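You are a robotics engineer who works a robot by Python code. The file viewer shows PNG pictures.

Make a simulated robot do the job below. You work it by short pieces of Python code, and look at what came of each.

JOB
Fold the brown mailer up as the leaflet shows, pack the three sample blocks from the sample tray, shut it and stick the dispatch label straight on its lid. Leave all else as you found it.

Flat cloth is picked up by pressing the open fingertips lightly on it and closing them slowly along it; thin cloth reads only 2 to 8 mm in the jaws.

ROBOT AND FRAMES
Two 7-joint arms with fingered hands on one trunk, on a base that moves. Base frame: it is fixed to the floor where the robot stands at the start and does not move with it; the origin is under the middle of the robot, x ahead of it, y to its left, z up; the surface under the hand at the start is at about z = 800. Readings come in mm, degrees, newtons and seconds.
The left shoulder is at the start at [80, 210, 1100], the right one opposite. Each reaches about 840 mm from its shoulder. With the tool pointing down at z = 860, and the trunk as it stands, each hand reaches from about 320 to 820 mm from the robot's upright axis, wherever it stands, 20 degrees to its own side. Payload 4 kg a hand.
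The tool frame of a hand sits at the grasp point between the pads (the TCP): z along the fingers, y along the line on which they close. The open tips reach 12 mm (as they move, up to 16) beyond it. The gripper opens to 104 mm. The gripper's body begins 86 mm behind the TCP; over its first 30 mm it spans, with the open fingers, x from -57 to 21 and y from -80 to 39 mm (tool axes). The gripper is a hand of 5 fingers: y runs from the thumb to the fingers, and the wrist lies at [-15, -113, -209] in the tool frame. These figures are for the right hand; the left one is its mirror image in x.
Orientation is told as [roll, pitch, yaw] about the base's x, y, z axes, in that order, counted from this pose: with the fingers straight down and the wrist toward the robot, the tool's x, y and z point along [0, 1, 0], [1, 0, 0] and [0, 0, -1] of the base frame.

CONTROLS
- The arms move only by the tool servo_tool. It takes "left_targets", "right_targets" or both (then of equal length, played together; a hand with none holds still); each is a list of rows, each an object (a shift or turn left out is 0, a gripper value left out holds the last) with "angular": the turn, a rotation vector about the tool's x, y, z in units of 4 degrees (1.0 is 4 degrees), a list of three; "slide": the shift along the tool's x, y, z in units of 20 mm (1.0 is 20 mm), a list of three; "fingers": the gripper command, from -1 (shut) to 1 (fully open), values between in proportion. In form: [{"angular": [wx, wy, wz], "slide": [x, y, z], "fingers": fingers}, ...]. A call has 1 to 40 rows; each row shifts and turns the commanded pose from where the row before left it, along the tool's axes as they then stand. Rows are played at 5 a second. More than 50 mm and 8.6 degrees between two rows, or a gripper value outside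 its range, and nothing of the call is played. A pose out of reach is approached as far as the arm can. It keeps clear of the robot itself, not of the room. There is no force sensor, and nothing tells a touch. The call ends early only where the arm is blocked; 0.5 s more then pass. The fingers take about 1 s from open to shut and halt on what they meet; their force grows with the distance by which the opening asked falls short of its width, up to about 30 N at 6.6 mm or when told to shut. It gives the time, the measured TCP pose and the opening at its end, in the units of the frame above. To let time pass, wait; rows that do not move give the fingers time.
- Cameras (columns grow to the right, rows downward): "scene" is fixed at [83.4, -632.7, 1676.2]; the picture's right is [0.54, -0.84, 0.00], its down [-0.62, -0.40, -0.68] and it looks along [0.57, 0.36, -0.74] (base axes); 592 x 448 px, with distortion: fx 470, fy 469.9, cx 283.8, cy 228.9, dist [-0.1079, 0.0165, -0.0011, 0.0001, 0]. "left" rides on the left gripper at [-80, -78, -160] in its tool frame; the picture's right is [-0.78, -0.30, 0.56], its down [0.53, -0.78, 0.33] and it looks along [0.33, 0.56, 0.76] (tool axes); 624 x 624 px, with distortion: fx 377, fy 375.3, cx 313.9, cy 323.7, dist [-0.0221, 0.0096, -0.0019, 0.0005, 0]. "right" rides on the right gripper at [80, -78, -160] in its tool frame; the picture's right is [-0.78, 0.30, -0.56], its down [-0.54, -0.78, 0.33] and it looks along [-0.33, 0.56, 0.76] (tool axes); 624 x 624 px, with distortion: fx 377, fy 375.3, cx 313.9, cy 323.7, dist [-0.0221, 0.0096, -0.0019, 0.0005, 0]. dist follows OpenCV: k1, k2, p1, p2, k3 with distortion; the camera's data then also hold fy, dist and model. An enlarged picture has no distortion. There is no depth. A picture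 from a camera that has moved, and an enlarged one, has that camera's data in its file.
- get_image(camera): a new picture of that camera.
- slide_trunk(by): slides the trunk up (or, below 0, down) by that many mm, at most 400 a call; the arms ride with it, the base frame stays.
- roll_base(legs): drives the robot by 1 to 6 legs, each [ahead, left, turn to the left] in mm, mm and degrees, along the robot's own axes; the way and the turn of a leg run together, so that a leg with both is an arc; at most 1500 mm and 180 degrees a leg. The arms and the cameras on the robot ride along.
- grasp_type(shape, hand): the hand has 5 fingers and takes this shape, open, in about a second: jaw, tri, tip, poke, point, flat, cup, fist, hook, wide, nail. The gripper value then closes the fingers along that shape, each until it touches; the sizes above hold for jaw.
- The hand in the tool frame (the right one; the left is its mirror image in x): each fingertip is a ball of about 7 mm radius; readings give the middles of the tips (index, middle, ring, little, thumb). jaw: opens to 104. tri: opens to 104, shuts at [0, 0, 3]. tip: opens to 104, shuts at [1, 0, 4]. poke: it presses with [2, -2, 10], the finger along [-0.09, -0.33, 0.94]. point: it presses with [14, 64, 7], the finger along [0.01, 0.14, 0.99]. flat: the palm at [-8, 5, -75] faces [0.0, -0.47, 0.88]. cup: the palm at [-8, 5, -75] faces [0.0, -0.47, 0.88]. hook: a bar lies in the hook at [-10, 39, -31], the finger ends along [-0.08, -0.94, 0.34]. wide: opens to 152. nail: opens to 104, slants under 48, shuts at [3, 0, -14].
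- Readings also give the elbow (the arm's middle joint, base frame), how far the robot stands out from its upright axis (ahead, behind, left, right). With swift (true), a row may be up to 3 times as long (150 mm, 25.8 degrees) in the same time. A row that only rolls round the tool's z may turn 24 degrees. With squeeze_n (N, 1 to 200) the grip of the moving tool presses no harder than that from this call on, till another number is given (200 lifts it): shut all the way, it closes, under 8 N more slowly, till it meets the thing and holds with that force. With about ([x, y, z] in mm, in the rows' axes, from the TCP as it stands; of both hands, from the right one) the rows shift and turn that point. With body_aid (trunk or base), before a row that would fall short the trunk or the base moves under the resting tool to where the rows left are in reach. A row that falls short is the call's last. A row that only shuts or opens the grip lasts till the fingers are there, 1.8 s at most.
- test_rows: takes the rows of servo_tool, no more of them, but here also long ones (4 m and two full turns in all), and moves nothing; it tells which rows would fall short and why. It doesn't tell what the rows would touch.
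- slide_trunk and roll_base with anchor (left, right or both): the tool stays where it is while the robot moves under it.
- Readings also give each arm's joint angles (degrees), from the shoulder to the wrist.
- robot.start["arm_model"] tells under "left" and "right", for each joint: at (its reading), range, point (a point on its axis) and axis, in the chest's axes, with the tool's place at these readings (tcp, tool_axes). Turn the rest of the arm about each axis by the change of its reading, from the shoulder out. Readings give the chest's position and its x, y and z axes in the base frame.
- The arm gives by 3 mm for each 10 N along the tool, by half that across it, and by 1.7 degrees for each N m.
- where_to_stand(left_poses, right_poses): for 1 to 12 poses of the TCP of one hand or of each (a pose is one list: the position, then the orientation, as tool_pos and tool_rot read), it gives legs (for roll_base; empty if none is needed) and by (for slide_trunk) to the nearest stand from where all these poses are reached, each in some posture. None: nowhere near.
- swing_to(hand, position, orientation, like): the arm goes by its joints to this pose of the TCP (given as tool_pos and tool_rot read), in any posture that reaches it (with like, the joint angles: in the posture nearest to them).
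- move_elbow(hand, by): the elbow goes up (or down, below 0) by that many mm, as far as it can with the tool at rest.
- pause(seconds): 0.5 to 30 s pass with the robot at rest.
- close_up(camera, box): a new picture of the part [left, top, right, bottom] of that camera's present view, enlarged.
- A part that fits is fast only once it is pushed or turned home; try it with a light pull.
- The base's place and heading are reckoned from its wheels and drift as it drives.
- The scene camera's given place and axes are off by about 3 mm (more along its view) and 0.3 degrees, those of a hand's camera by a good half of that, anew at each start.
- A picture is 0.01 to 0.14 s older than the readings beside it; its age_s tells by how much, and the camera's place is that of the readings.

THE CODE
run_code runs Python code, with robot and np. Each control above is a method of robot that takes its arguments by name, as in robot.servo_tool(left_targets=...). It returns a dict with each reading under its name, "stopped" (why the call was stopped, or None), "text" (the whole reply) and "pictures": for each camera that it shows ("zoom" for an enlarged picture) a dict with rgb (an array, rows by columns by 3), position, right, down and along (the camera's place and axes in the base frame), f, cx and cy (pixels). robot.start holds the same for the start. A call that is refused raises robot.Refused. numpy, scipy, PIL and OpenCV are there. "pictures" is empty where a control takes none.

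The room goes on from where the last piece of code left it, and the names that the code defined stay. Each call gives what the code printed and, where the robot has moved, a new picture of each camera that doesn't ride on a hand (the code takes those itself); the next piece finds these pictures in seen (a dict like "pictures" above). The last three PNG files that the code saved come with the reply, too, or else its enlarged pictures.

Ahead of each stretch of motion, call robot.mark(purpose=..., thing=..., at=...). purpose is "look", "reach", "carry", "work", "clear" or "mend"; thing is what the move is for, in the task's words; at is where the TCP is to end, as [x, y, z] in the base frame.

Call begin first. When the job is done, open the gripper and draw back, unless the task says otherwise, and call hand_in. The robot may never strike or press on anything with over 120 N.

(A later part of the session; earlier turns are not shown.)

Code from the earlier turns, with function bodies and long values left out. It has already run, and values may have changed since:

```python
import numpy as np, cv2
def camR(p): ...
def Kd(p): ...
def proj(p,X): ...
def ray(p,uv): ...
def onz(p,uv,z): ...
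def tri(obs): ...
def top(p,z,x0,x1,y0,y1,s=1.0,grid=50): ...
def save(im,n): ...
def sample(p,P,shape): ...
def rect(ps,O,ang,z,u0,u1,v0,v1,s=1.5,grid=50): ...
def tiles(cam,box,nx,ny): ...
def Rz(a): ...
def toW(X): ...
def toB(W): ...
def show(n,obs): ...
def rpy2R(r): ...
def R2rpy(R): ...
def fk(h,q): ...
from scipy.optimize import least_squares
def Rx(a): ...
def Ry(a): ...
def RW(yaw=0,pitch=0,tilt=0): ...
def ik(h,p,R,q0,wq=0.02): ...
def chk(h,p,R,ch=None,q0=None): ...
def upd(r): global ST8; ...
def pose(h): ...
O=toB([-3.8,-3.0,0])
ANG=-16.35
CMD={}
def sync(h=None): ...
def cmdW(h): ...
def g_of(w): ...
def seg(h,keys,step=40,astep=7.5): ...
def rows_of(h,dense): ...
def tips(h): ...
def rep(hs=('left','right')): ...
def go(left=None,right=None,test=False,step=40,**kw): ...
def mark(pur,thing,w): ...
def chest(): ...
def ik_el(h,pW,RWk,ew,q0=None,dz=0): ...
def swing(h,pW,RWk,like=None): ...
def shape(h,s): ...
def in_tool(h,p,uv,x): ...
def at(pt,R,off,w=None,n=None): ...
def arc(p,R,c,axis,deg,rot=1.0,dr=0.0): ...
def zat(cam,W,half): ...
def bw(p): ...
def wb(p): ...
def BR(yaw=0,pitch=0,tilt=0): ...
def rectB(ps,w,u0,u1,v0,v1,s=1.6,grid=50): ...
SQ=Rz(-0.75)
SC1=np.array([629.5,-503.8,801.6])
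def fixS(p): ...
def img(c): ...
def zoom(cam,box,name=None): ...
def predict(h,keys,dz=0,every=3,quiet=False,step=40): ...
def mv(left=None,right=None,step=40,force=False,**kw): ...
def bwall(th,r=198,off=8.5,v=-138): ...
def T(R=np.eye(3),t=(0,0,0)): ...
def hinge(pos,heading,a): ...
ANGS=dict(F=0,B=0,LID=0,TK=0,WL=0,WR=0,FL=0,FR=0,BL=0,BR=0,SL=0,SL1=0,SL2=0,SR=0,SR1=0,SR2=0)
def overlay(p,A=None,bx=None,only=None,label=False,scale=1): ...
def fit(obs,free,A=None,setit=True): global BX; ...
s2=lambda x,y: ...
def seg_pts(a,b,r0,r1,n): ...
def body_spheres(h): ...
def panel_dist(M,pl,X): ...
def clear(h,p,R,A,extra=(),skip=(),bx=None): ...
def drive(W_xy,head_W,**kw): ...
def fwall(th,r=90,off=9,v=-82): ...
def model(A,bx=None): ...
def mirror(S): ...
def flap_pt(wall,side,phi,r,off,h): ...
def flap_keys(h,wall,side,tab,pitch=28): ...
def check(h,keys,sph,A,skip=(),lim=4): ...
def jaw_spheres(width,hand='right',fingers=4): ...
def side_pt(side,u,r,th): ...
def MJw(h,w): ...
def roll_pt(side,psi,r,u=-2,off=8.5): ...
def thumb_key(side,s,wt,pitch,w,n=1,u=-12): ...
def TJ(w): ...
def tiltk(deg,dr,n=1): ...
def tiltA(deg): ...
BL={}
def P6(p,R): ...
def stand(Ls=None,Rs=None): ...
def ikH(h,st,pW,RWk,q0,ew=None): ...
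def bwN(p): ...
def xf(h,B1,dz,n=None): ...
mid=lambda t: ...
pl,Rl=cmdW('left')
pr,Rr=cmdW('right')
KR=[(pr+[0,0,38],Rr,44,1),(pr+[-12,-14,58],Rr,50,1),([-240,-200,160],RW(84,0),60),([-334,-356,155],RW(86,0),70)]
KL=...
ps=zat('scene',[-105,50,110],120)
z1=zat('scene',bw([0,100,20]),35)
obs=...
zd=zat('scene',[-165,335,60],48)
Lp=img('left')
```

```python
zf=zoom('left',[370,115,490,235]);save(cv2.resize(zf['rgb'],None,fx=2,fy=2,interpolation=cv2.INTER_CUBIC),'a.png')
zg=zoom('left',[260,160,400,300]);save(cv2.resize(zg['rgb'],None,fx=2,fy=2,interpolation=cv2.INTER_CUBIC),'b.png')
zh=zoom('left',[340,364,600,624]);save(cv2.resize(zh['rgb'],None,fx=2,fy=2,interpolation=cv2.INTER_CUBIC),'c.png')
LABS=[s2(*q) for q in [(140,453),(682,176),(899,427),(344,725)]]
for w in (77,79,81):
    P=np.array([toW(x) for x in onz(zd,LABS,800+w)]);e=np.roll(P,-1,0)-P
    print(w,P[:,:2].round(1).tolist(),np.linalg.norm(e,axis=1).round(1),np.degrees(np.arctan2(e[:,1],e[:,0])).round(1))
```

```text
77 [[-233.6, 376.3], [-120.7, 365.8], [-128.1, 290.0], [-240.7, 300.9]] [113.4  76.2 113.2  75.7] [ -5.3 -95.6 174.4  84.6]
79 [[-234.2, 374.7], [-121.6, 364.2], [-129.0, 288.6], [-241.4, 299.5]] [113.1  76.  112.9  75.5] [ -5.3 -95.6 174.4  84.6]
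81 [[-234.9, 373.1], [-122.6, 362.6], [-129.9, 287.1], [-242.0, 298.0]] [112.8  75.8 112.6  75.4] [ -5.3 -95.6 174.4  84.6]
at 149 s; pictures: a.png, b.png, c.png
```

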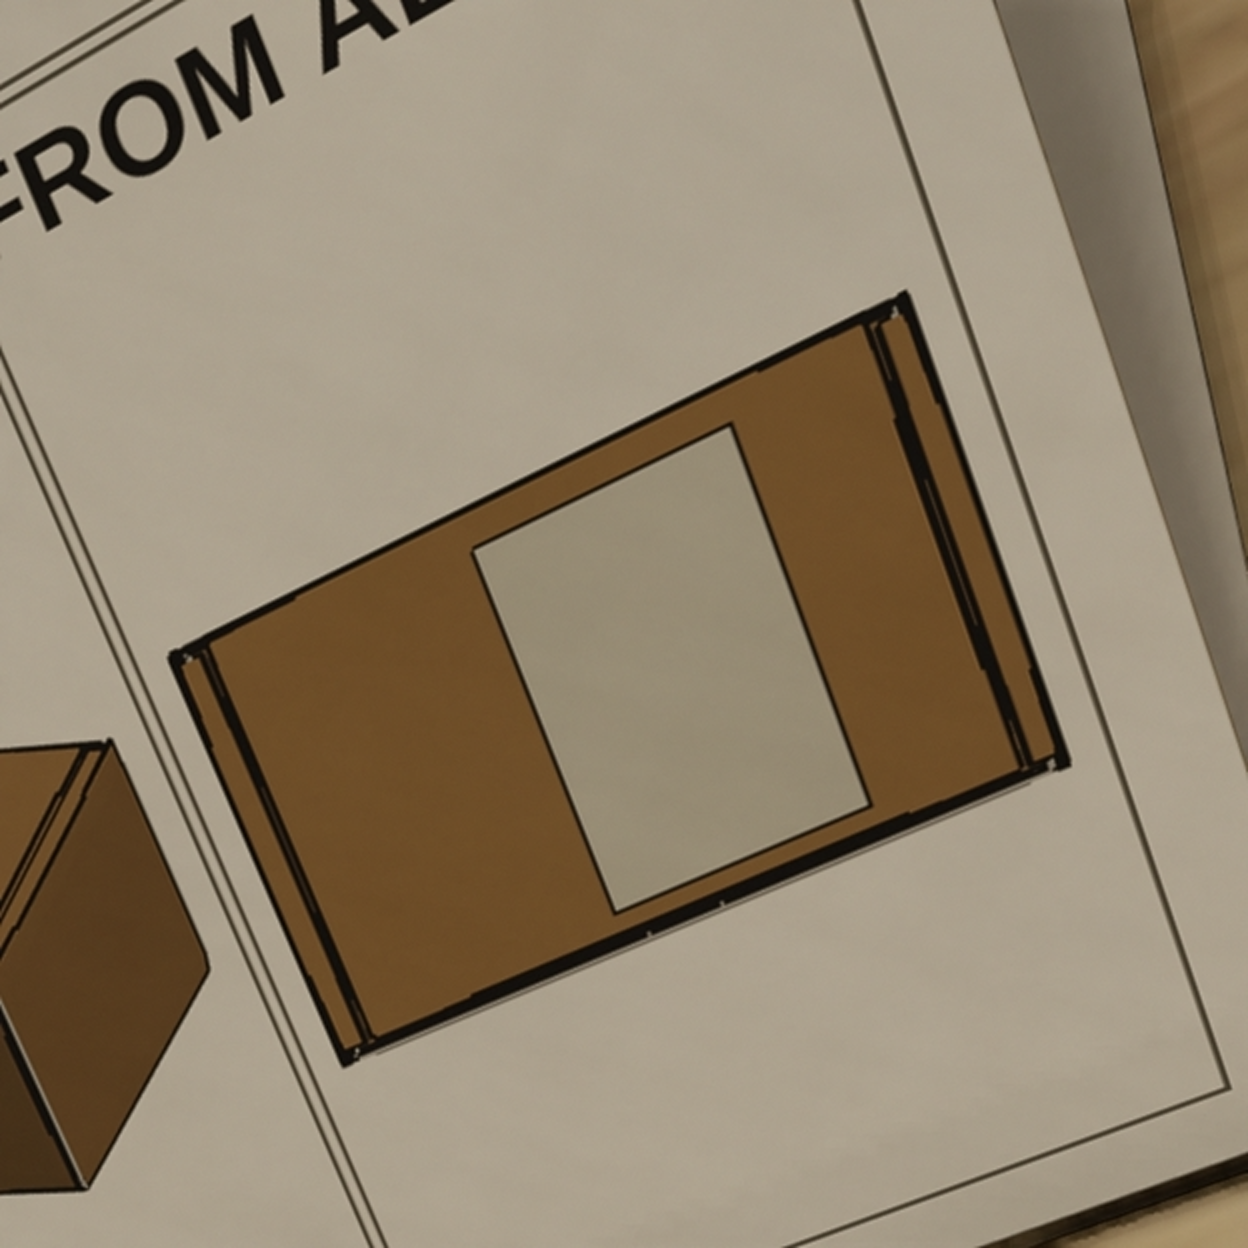

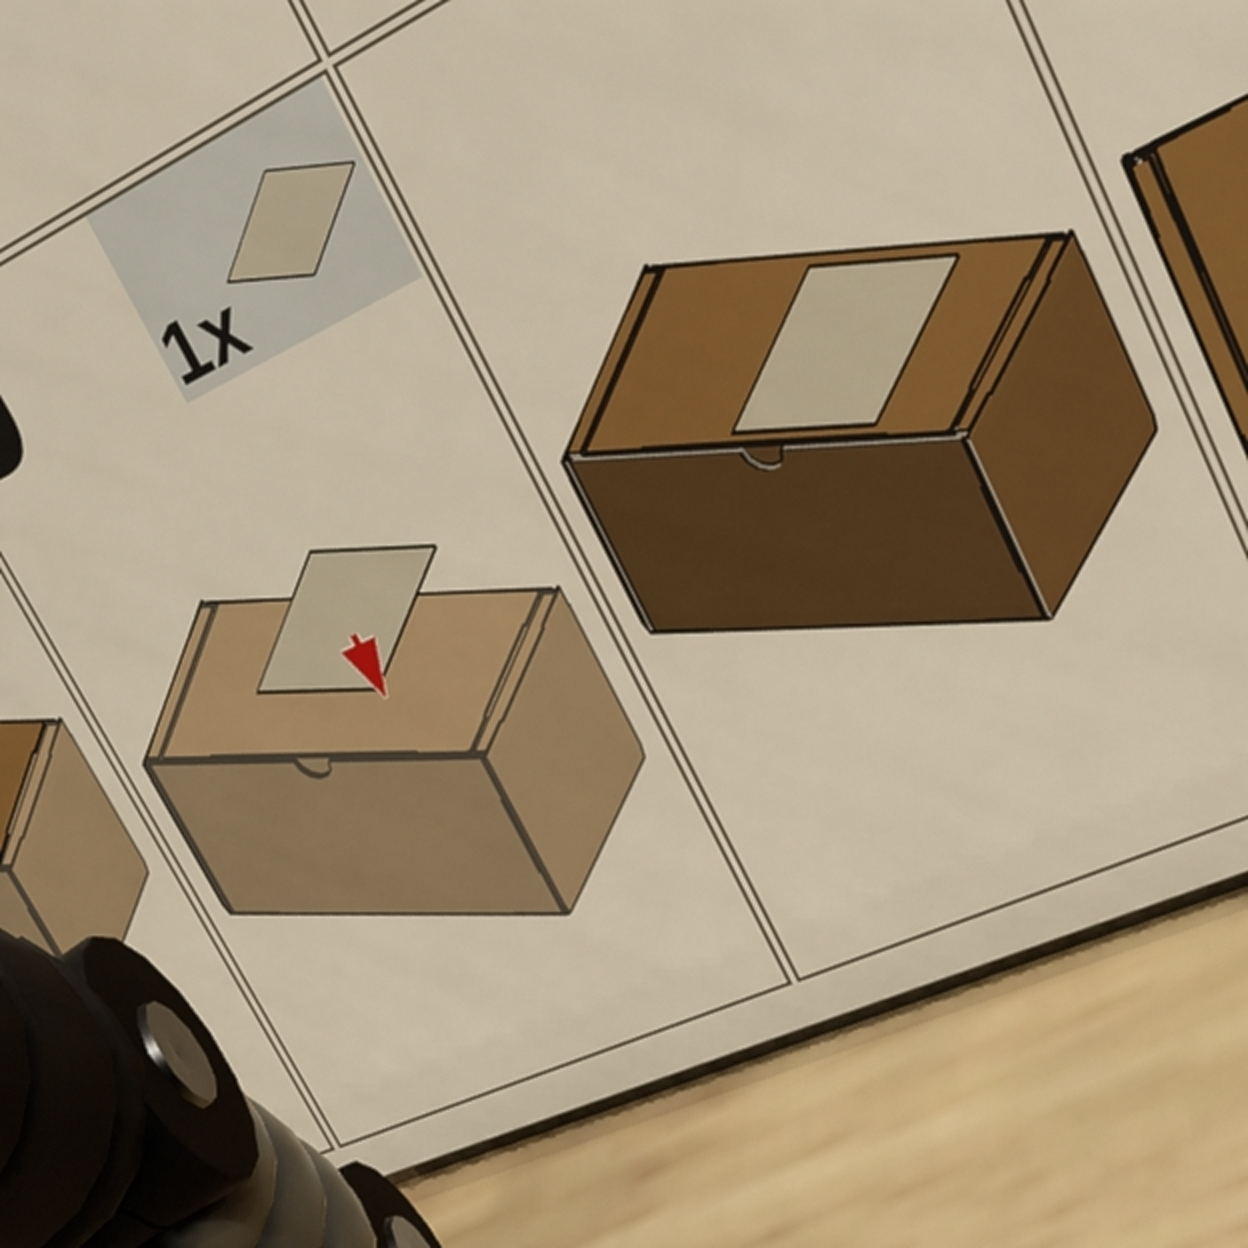

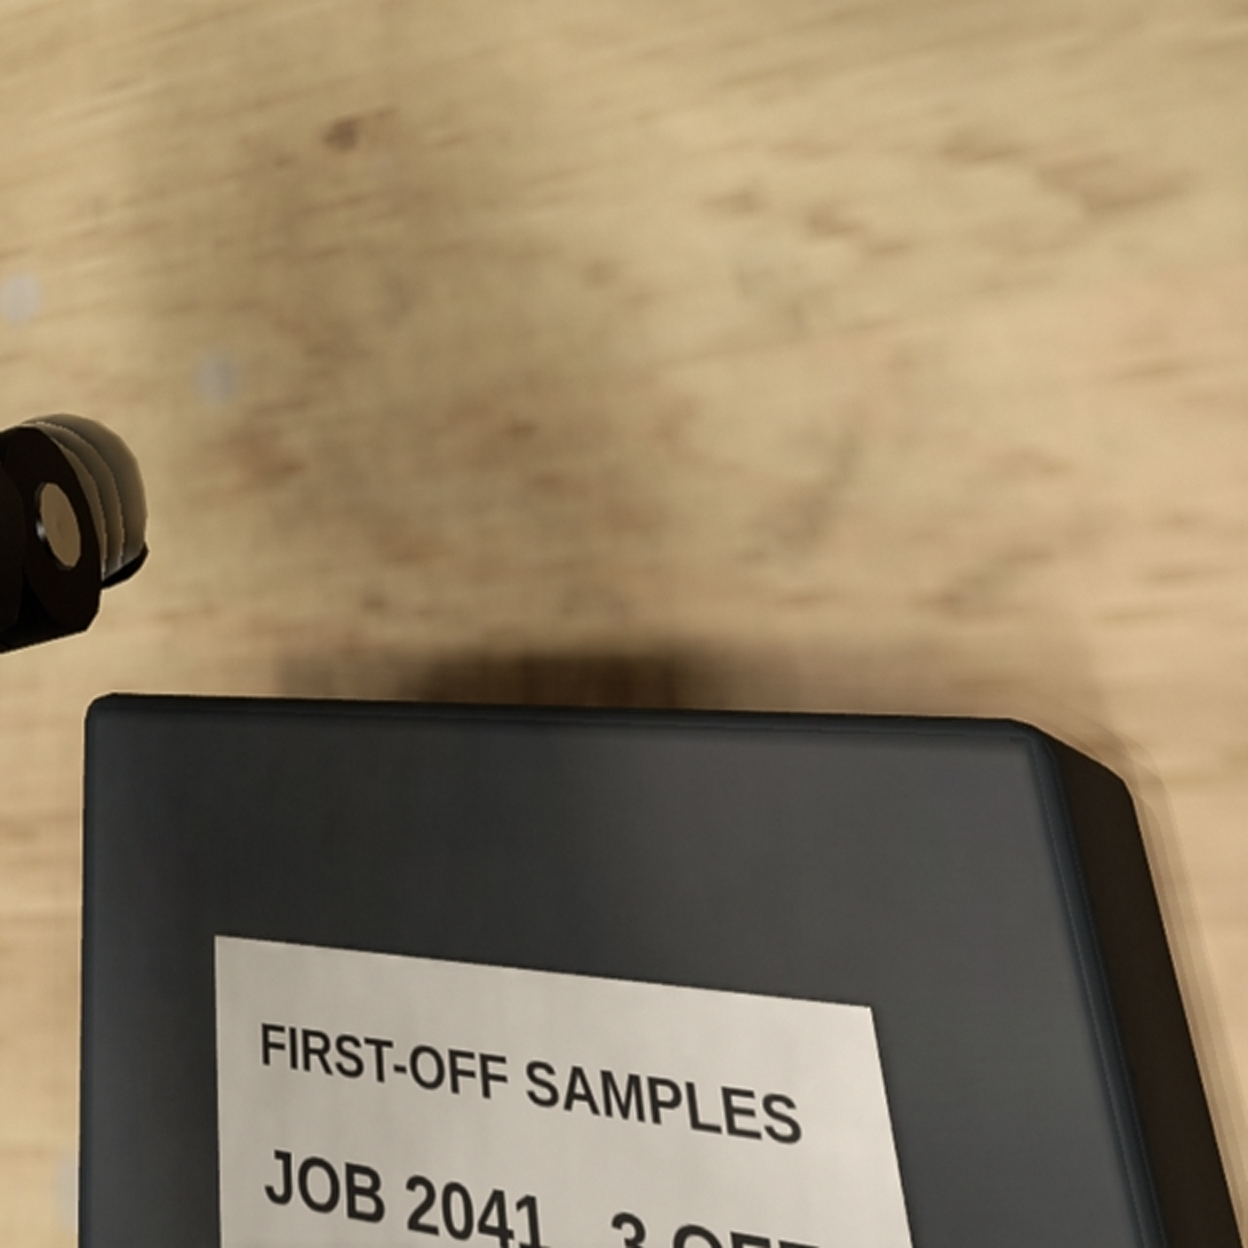

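```python
H=cv2.getPerspectiveTransform(np.float32([(172,656),(906,295),(1068,764),(346,1063)]),np.float32([(68,107.5),(68,-107.5),(-68,-107.5),(-68,107.5)]))
print('label on lid',cv2.perspectiveTransform(np.float32([[(472,551),(732,424),(871,805),(615,913)]]),H)[0].round(1).tolist())
for a,b in [((215,936),(682,176)),((871,1007),(899,427))]:
    X,res=tri([(zh,s2(*a)),(zd,s2(*b))]);print(toW(X).round(1),res)
mark('reach','sample blocks',[110,620,170])
shape('left','tri')
drive([-530,415],-28)
Lp=img('left');save(cv2.resize(Lp['rgb'],None,fx=2,fy=2,interpolation=cv2.INTER_CUBIC),'b.png')
Rp=img('right');save(overlay(Rp,scale=2),'c.png')
```

```text
label on lid [[57.20000076293945, 17.899999618530273], [57.400001525878906, -57.099998474121094], [-57.0, -57.0], [-57.099998474121094, 17.899999618530273]]
[-119.6  366.2   75.3] [0.9 0.9]
[-127.   290.    75.9] [0.9 0.9]
left tri 104.1 [[-7.9, 59.6, 3.0], [9.2, 58.1, 3.9], [25.1, -7.2, -52.9], [35.7, -9.1, -58.7], [0.3, -59.4, 2.2]]
base [-531.6  408.2 -800. ] -28.35
left W [111.5 609.6 168.5] err [ 5.   0.3 -1.5] [-0.2  0.1 -0.4] grip 104.1 q [ 94. 103. -87. 103.  73. -55.  46.] elb [-255.  829.  365.]
   tips [[170.6, 599.5, 173.7], [169.9, 616.7, 172.6], [97.8, 635.7, 222.0], [96.7, 646.4, 227.7], [52.7, 610.4, 158.3]]
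right W [-369.3   21.4  158.9] err [2.5 0.6 3.9] [ 0.2  0.  -0.2] grip 70.2 q [  78.   79.  -66.  106.  121. -102.  -61.] elb [-665.  -90.  235.]
   tips [[-359.8, 62.0, 155.2], [-344.7, 56.7, 154.9], [-328.4, 50.0, 159.2], [-314.7, 46.4, 171.9], [-384.2, -18.7, 155.9]]
at 153 s; pictures: scene, b.png, c.png
```

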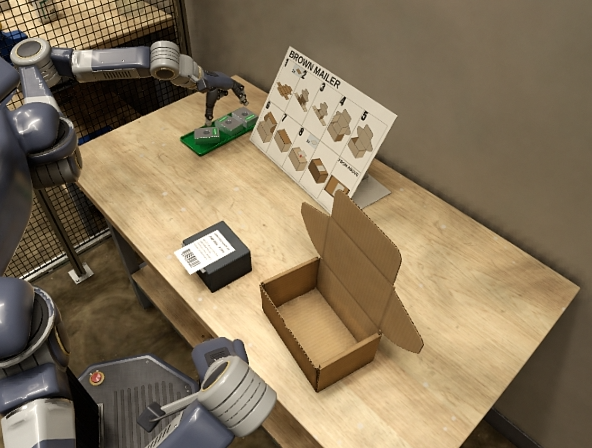

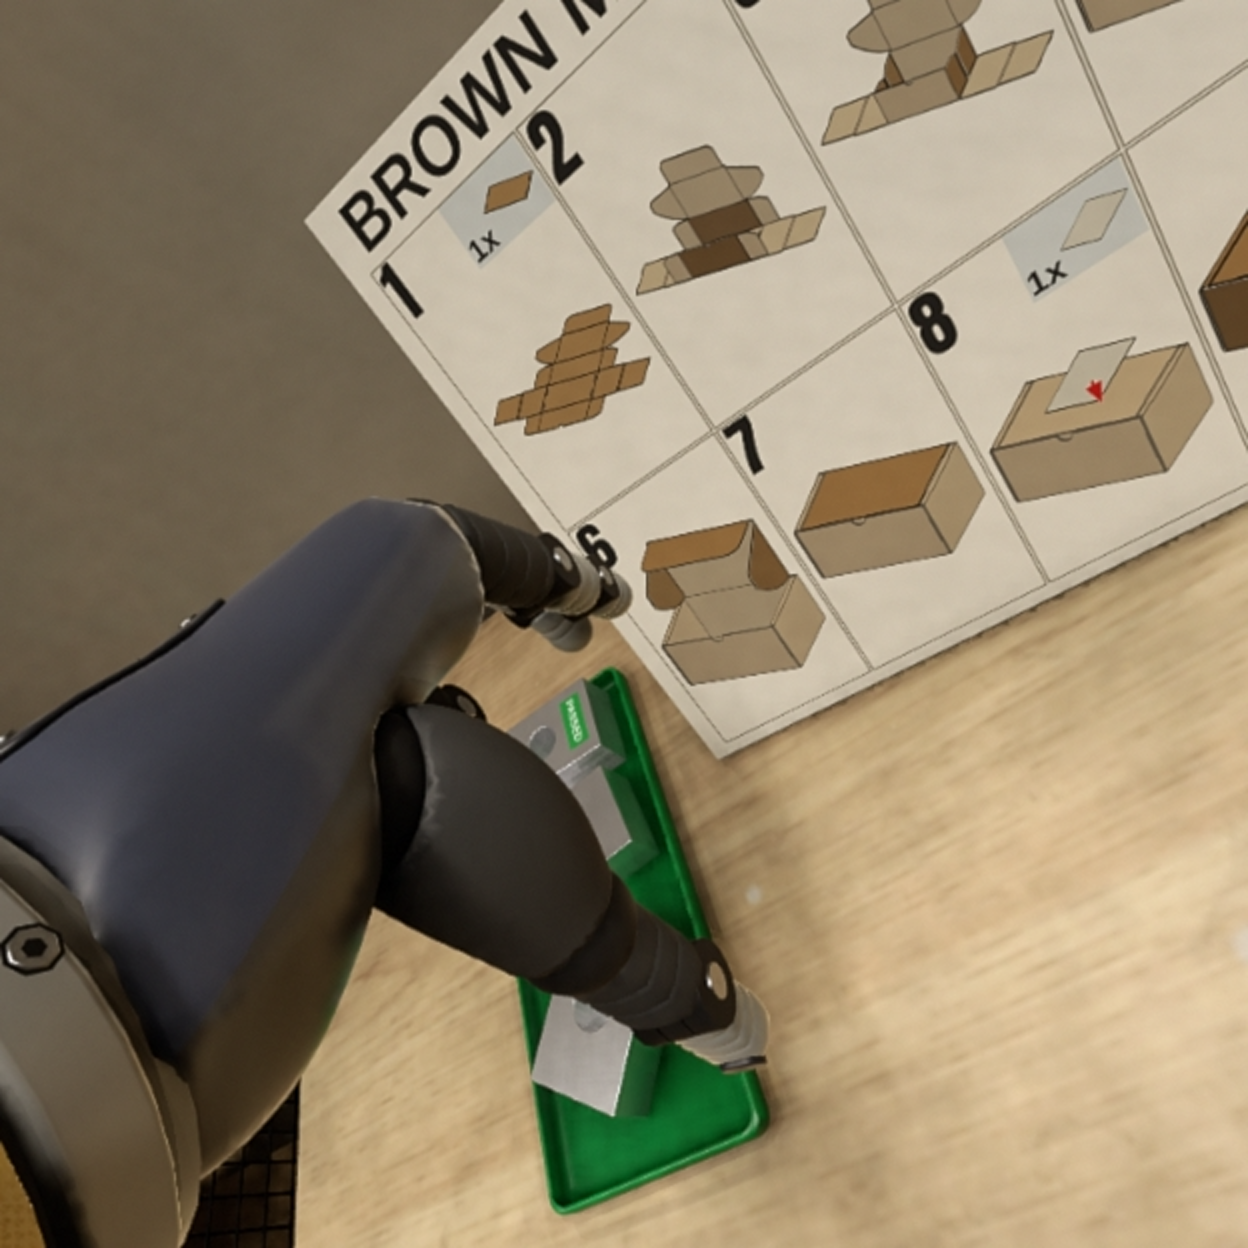

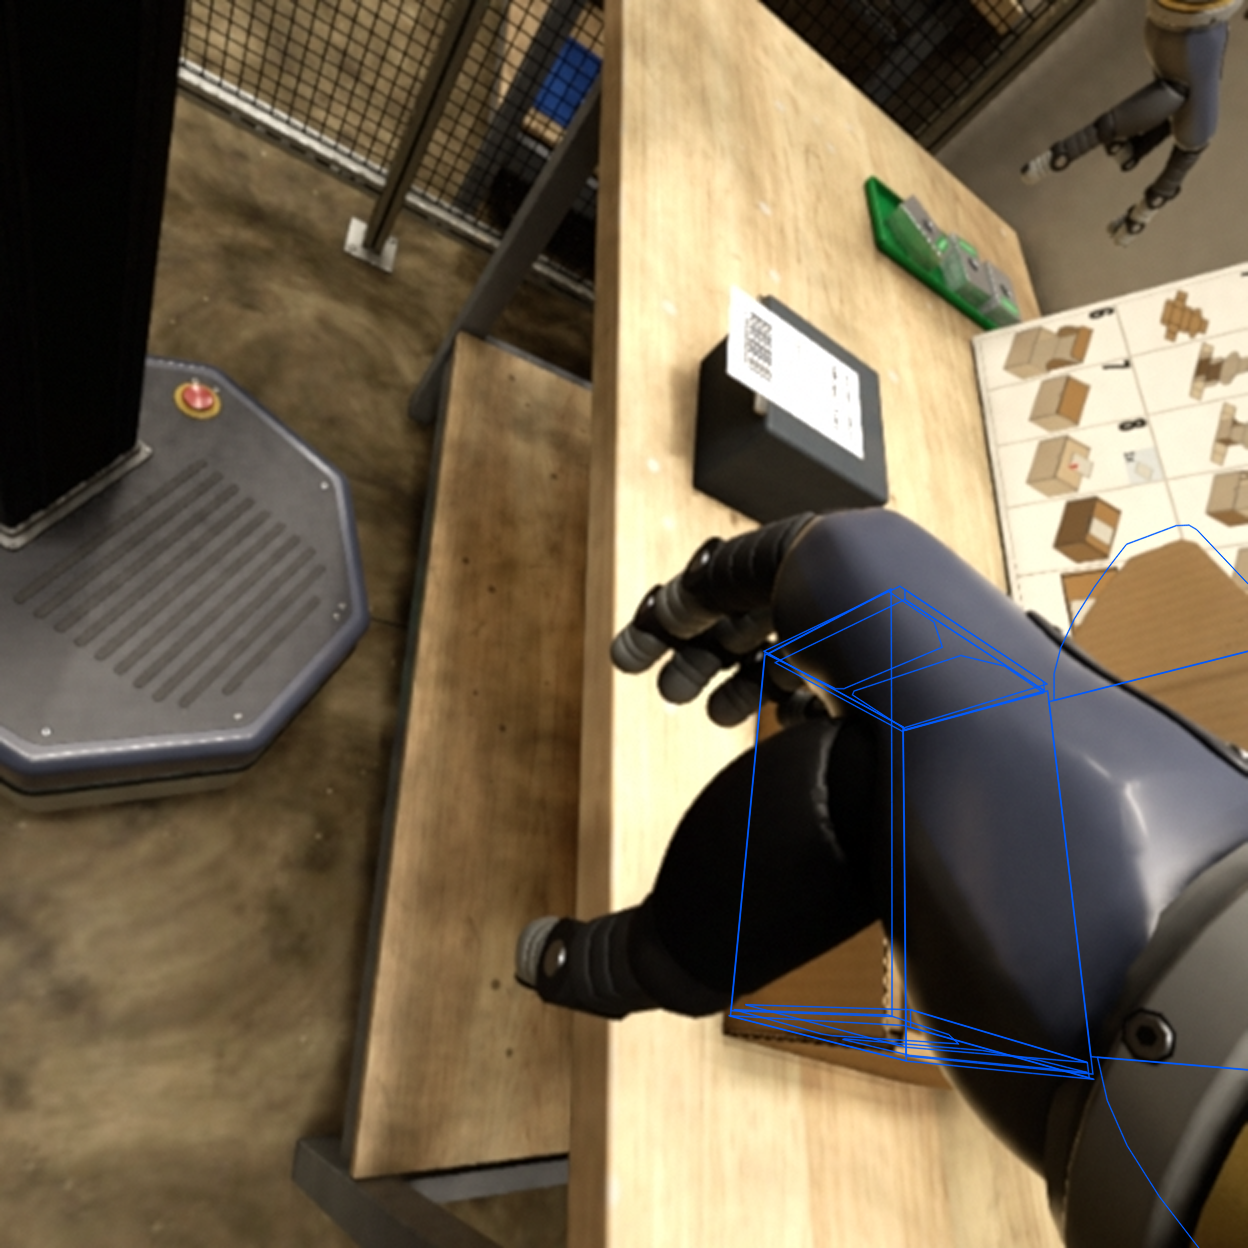

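```python
zl=zoom('left',[230,310,430,510]);zl2=zoom('left',[230,424,430,624]);zr=zoom('right',[330,120,480,270])
for z,n in ((zl,'a.png'),(zl2,'b.png'),(zr,'c.png')): save(cv2.resize(z['rgb'],None,fx=2,fy=2,interpolation=cv2.INTER_CUBIC),n)
for q,W in [((531,1077),BL['A'][0]),((612,1115),BL['A'][3]),((584,679),BL['C'][2])]:
    print(W.round(1),(toW(onz(Lp,s2(*q),800+W[2])[0])-W).round(1))
print((toW(onz(Rp,s2(724,1035),801)[0])-model(ANGS)['base'][1][0]).round(1))
```

```text
[ 98.2 792.7  27.3] [ 10.2 -12.7   0. ]
[ 71.4 752.4  27.3] [  8.5 -12.2   0. ]
[286.9 711.8  27.3] [  8.2 -14.9   0. ]
[-4.3 -8.6 -0.2]
at 153 s; pictures: a.png, b.png, c.png
```

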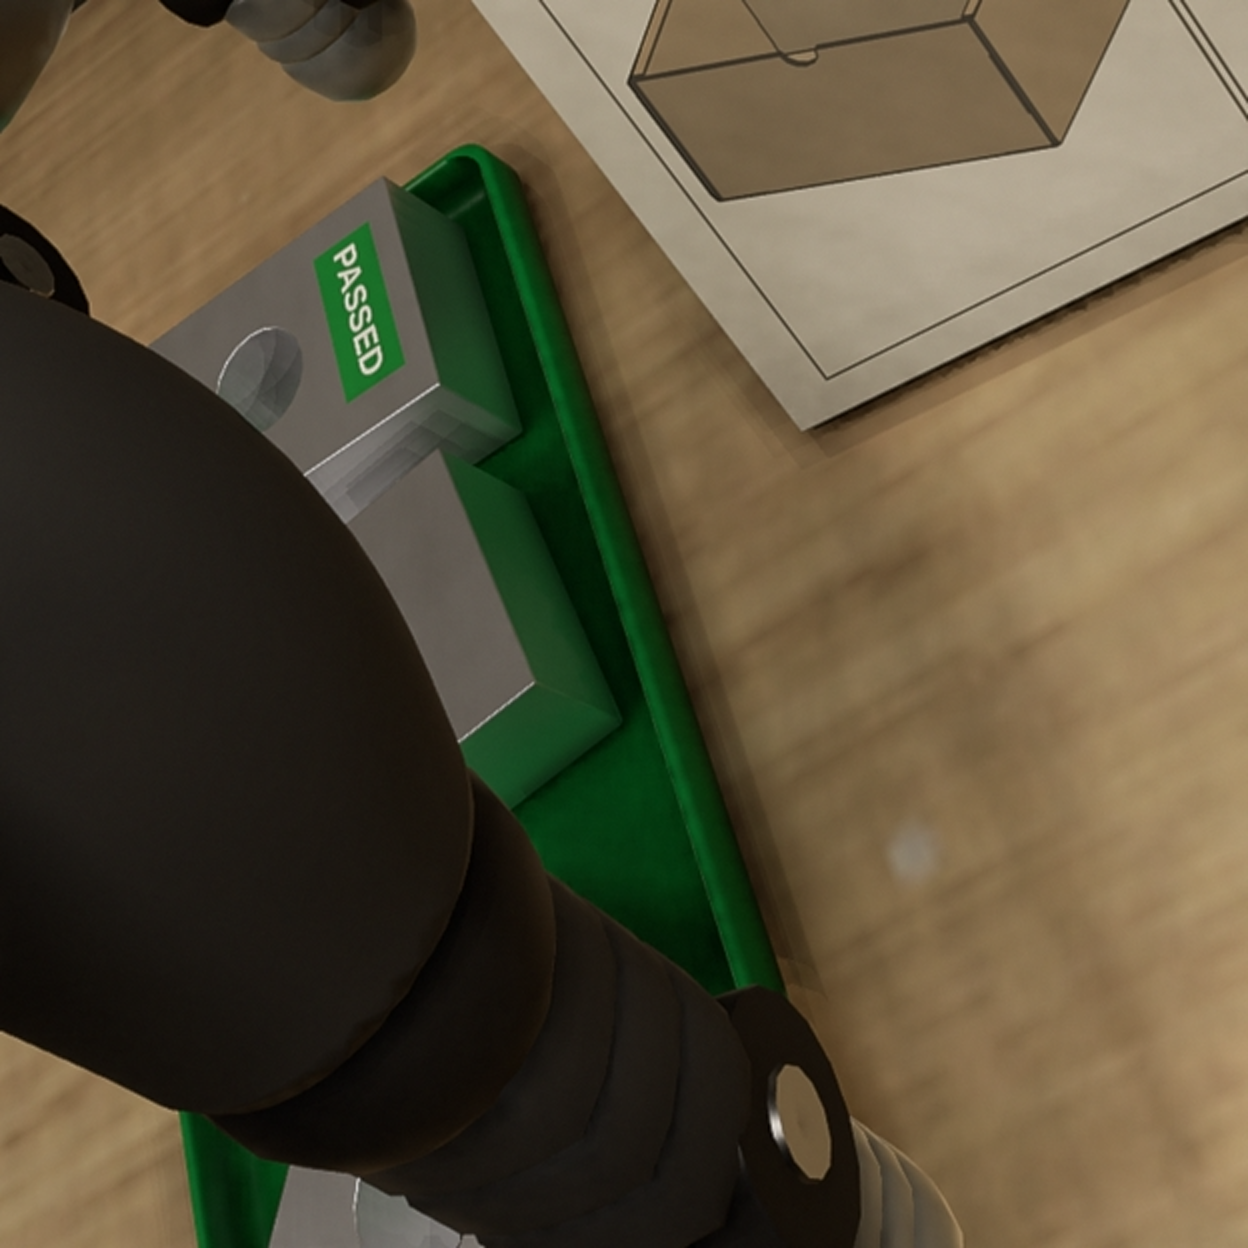

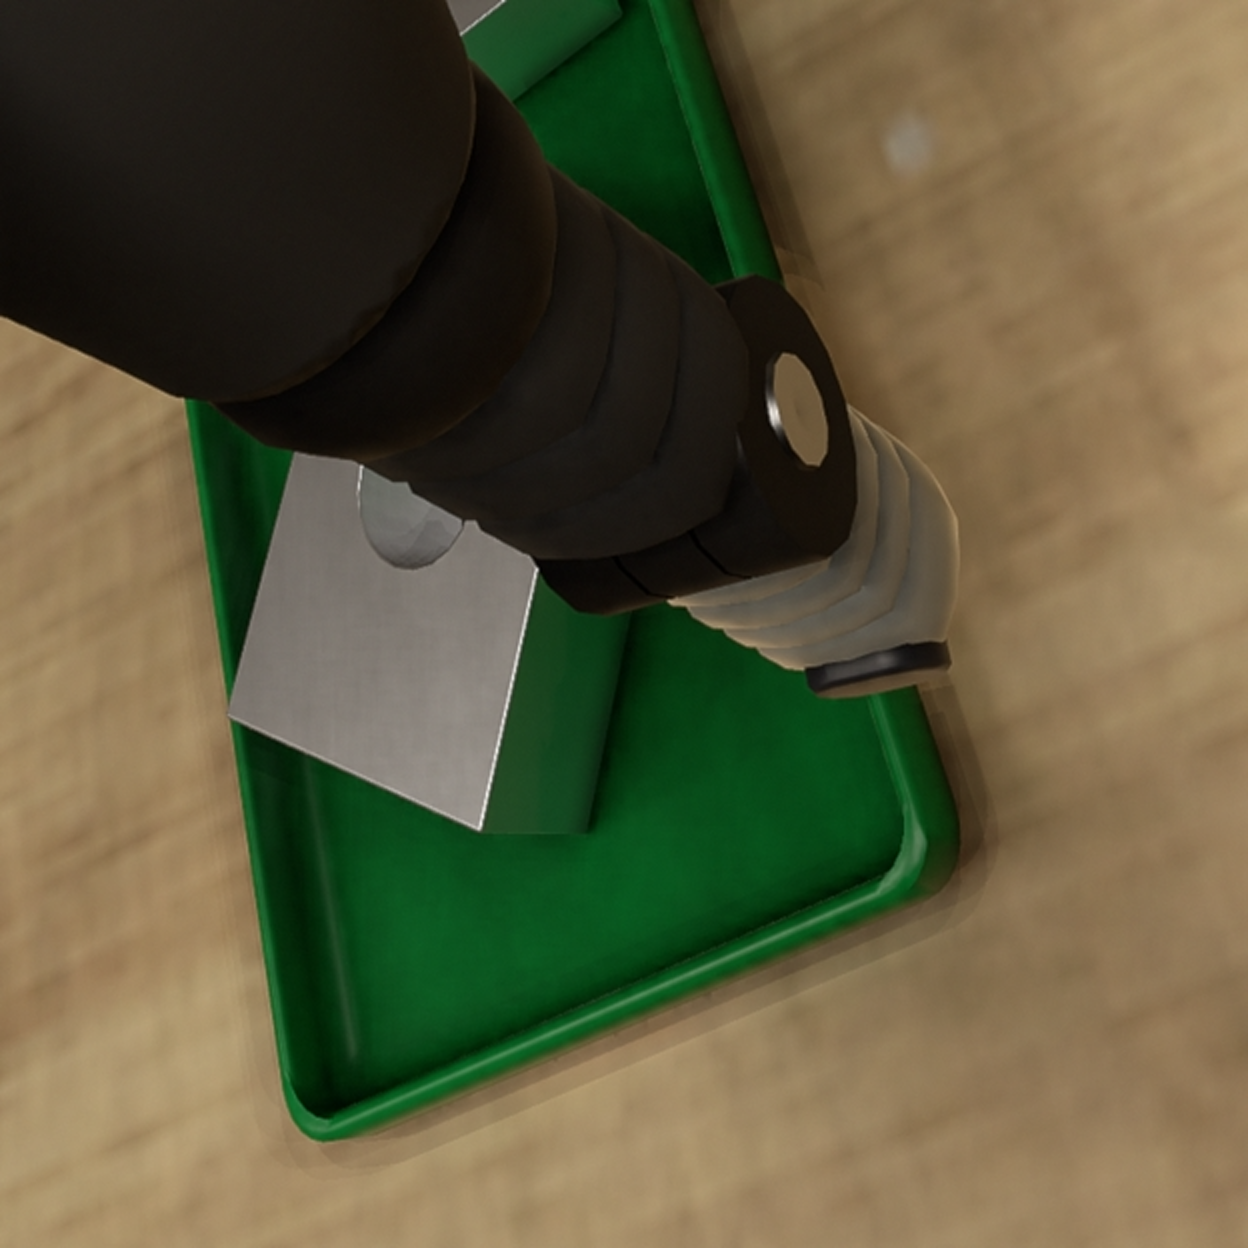

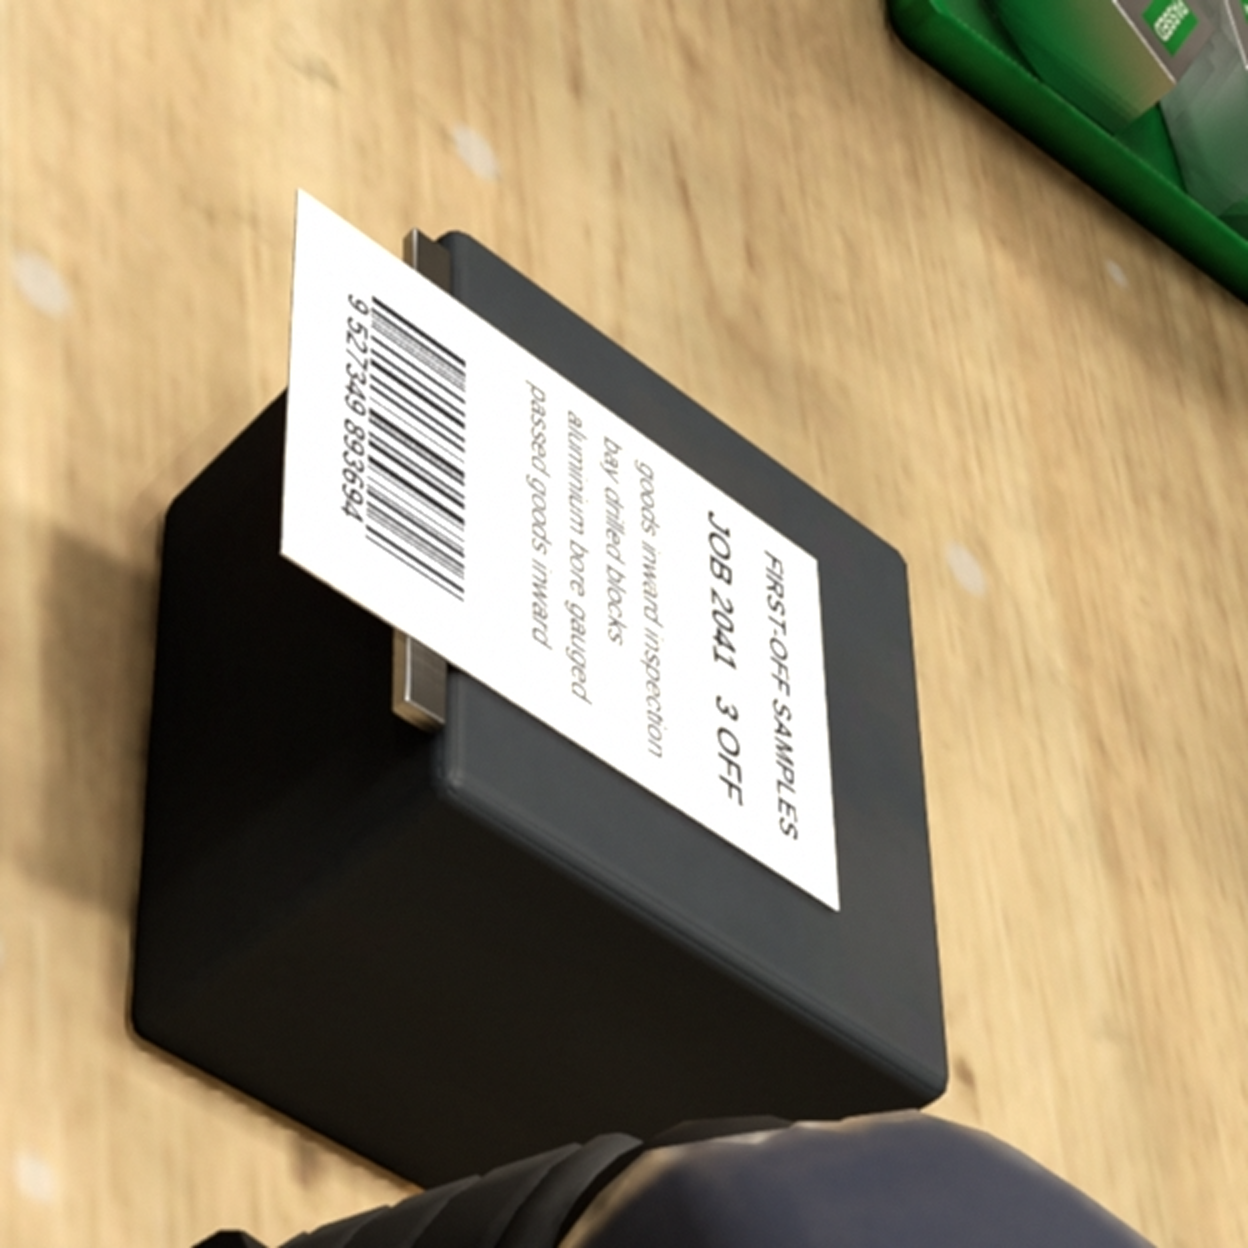

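```python
LABW=np.array([toW(x) for x in onz(zd,LABS,876)])
def rereg(obs,apply=True):
    """obs: (hand pic, uv, room-fixed W point). Moves W so that the points fit; the scene camera stays fixed in W."""
    global O,ANG,SQ,SC1
    def f(x):
        r=[]
        for p,uv,W in obs:
            X=toB(Rz(x[2])@np.array(W,float)+[x[0],x[1],0]);d=np.linalg.norm(X-np.array(p['position']))
            r+=list((proj(p,X)[0]-uv)*d/p['f'])
        return np.array(r)
    s=least_squares(f,[0,0,0.]);x=s.x;print('shift',x.round(2),'res',np.hypot(*s.fun.reshape(-1,2).T).round(1))
    if apply:
        cW=toW(SC1);O=toB([x[0],x[1],0]);ANG=ANG+x[2];SC1=toB(cW);SQ=Rz(x[2])@SQ
    return x
obs=[(zl,s2(384,177),BL['C'][2]),(zl,s2(440,384),BL['C'][3]),(zl,s2(441,450),BL['B'][2]),(zl,s2(535,682),BL['B'][3]),(zl2,s2(229,715),BL['A'][0]),(zl2,s2(480,829),BL['A'][3]),
 (zr,s2(299,188),LABW[0]),(zr,s2(816,561),LABW[1]),(zr,s2(839,911),LABW[2]),(zr,s2(281,553),LABW[3]),(Rp,s2(724,1035),model(ANGS)['base'][1][0])]
rereg(obs[:6],False);rereg(obs[6:],False)
rereg(obs)
for h,e in (('left',[-.4,-.3,.4]),('right',[0,-.1,3.2])):
    sync(h);CMD[h]=(CMD[h][0]-Rz(ANG)@np.array(e),CMD[h][1])
rep();print(chest()[0])
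for p,uv,W in obs: print((toW(onz(p,uv,800+W[2])[0])-W).round(1))
```

```text
shift [  1.41 -12.01  -0.57] res [1.  0.9 0.2 0.3 0.2 1. ]
shift [ -3.73 -11.61  -1.  ] res [0.4 0.1 0.5 0.  0.5]
shift [ -3.04 -11.09  -0.9 ] res [1.5 0.7 0.6 0.6 0.1 0.9 0.4 0.1 0.3 0.1 1. ]
left W [104.8 622.4 168.5] err [-0.4 -0.3  0.4] [0. 0. 0.] grip 104.1 q [ 94. 103. -87. 103.  73. -55.  46.] elb [-265.  836.  365.]
   tips [[164.0, 613.3, 173.7], [163.0, 630.4, 172.6], [90.7, 648.3, 222.0], [89.4, 659.0, 227.7], [46.0, 622.3, 158.3]]
right W [-366.7   26.8  158.9] err [ 0.  -0.1  3.2] [0. 0. 0.] grip 70.2 q [  78.   79.  -66.  106.  121. -102.  -61.] elb [-660.  -89.  235.]
   tips [[-357.8, 67.5, 155.2], [-342.7, 62.4, 154.9], [-326.3, 56.0, 159.2], [-312.6, 52.6, 171.9], [-381.0, -13.6, 155.9]]
[-532.93675936  410.65521658  301.2       ]
[1.6 1.5 0. ]
[ 0.5 -0.4  0. ]
[0.4 0.6 0. ]
[0.4 0.5 0. ]
[-0.  -0.1  0. ]
[-0.7 -0.6  0. ]
[0.5 0.5 0. ]
[ 0.  -0.1  0. ]
[0.1 0.4 0. ]
[-0.1 -0.1  0. ]
[-0.8 -0.6  0. ]
at 153 s; pictures: none, as the robot has not moved
```

```python
cA=BL['A'].mean(0);RA=RW(56)
KL=[([112,715,120],RW(38,2),72),([cA[0]+.5,cA[1],62],RA,64),([cA[0]+.5,cA[1],21.5],RA,62,2)]
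print(predict('left',KL,every=3))
mark('reach','sample block 1',KL[-1][0])
mv(left=KL)
Lp=img('left');save(Lp['rgb'],'b.png')
mv(left=[(None,None,0,1)],squeeze_n=25)
z1=zat('scene',[150,750,30],40);save(z1['rgb'],'a.png')
```

```text
2 [109. 669. 144.] err 0.0 [ 91. 102. -92. 100.  65. -64.  64.] elb [-253.  834.  365.] wr [-21. 644. 343.]
5 [112. 715. 120.] err 0.0 [ 88. 101. -96.  93.  63. -73.  78.] elb [-235.  826.  361.] wr [  8. 653. 325.]
8 [116. 751.  62.] err 0.0 [  83.   95. -102.   84.   58.  -77.   91.] elb [-212.  819.  331.] wr [ 40. 666. 271.]
10 [116. 751.  22.] err 0.0 [  82.   91. -105.   83.   54.  -74.   94.] elb [-207.  818.  309.] wr [ 40. 666. 231.]
[]
left W [114.3 750.7  22.4] err [-1.9 -0.7  0.9] [ 0.2 -0.1 -0.1] grip 62.4 q [  83.   90. -105.   83.   53.  -74.   95.] elb [-209.  817.  314.]
   tips [[142.5, 777.9, 18.7], [128.3, 787.1, 18.4], [89.2, 758.9, 77.5], [80.3, 764.6, 84.2], [92.0, 718.4, 19.2]]
left W [114.5 750.5  22.6] err [-1.7 -0.9  1.1] [-0.  -0.2 -0.1] grip 40.4 q [  83.   90. -105.   83.   53.  -74.   94.] elb [-214.  820.  313.]
   tips [[137.3, 770.2, 18.9], [124.0, 779.9, 18.5], [90.4, 759.9, 86.6], [80.9, 765.4, 91.5], [98.2, 725.8, 19.7]]
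at 158 s; pictures: scene, b.png, a.png
```

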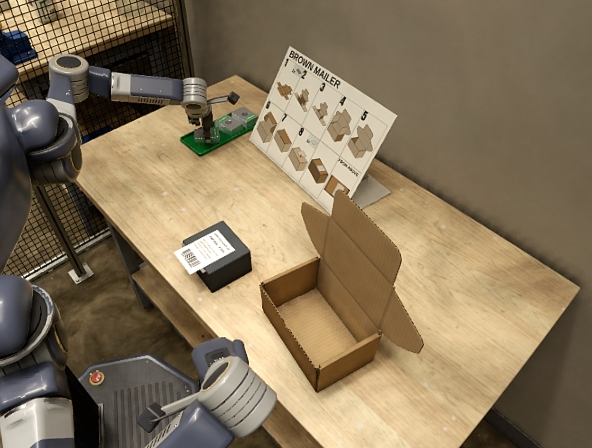

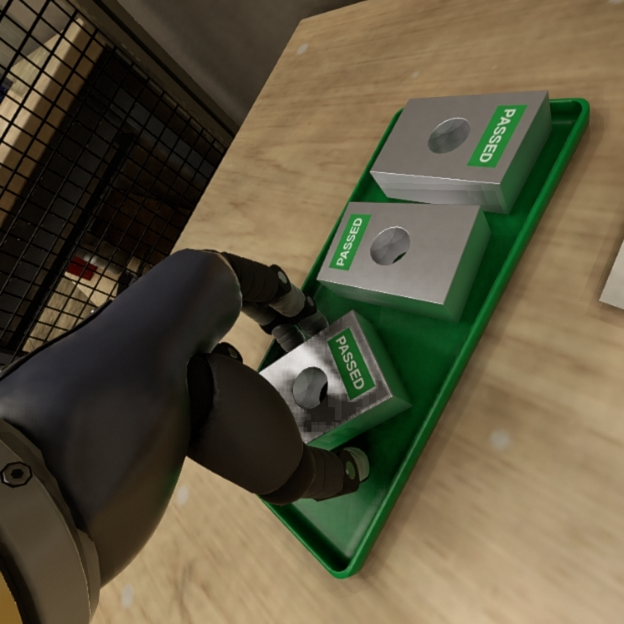

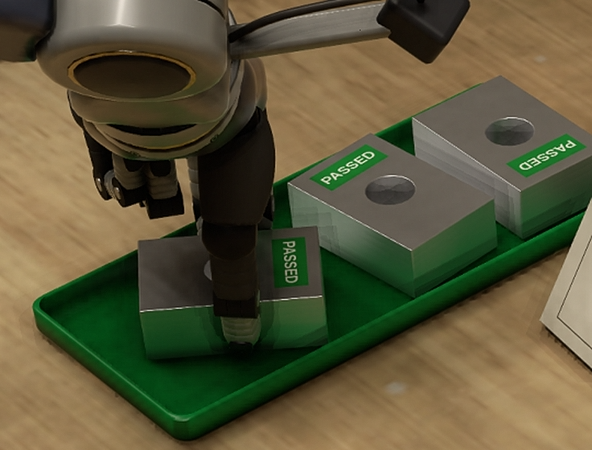

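```python
pl,Rl=cmdW('left');LpA=Lp
KL=[(pl+[0,0,35],Rl,None,1),([100,700,105],RW(48),None),([55,540,140],RW(22),None),([-30,360,150],RW(0),None),(bw([-8,150,148]),BR(0),None),(bw([2,10,146]),BR(0),None),(bw([3,-40,136]),BR(0),None,1)]
print(predict('left',KL,every=3,step=45))
check('left',KL,jaw_spheres(46,'left',2),ANGS,lim=12)
mark('carry','sample block 1',bw([3,-41,21]))
mv(left=KL,step=45)
ps=zat('scene',[-105,20,100],100);Lp=img('left')
save(overlay(ps,scale=2),'a.png');save(overlay(Lp,scale=2),'b.png')
```

```text
2 [100. 700. 105.] err 0.0 [ 84.  99. -97.  93.  61. -81.  90.] elb [-214.  818.  357.] wr [ 13. 626. 314.]
5 [ 66. 580. 131.] err 0.0 [ 77. 103. -92. 107.  64. -82.  89.] elb [-190.  798.  374.] wr [-41. 539. 340.]
8 [ 21. 468. 144.] err 0.0 [ 64. 105. -89. 114.  67. -86.  93.] elb [-144.  752.  384.] wr [-93. 457. 353.]
11 [-30. 360. 150.] err 0.0 [ 46. 106. -88. 114.  69. -89.  97.] elb [-97. 670. 391.] wr [-143.  375.  359.]
14 [-72. 238. 148.] err 0.0 [ 21. 105. -92. 102.  68. -91.  99.] elb [-75. 550. 387.] wr [-182.  271.  358.]
17 [-96. 128. 147.] err 0.0 [  0. 103. -95.  81.  67. -91.  96.] elb [-96. 446. 375.] wr [-204.  166.  356.]
20 [-110.   34.  141.] err 0.0 [-18.  99. -98.  55.  65. -88.  89.] elb [-146.  364.  358.] wr [-218.   72.  350.]
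21 [-115.    9.  136.] err 0.0 [-24.  98. -98.  46.  65. -87.  87.] elb [-165.  342.  351.] wr [-223.   47.  345.]
[]
left W [-115.2    8.3  135.6] err [-0.7 -0.9 -0.4] [ 0.3  0.  -0.1] grip 39.1 q [-23.  97. -92.  47.  59. -90.  85.] elb [-159.  340.  334.]
   tips [[-87.9, -7.0, 131.3], [-84.5, 10.6, 131.5], [-113.7, 33.1, 201.4], [-113.6, 45.5, 206.6], [-144.6, 13.4, 132.5]]
at 163 s; pictures: scene, a.png, b.png
```

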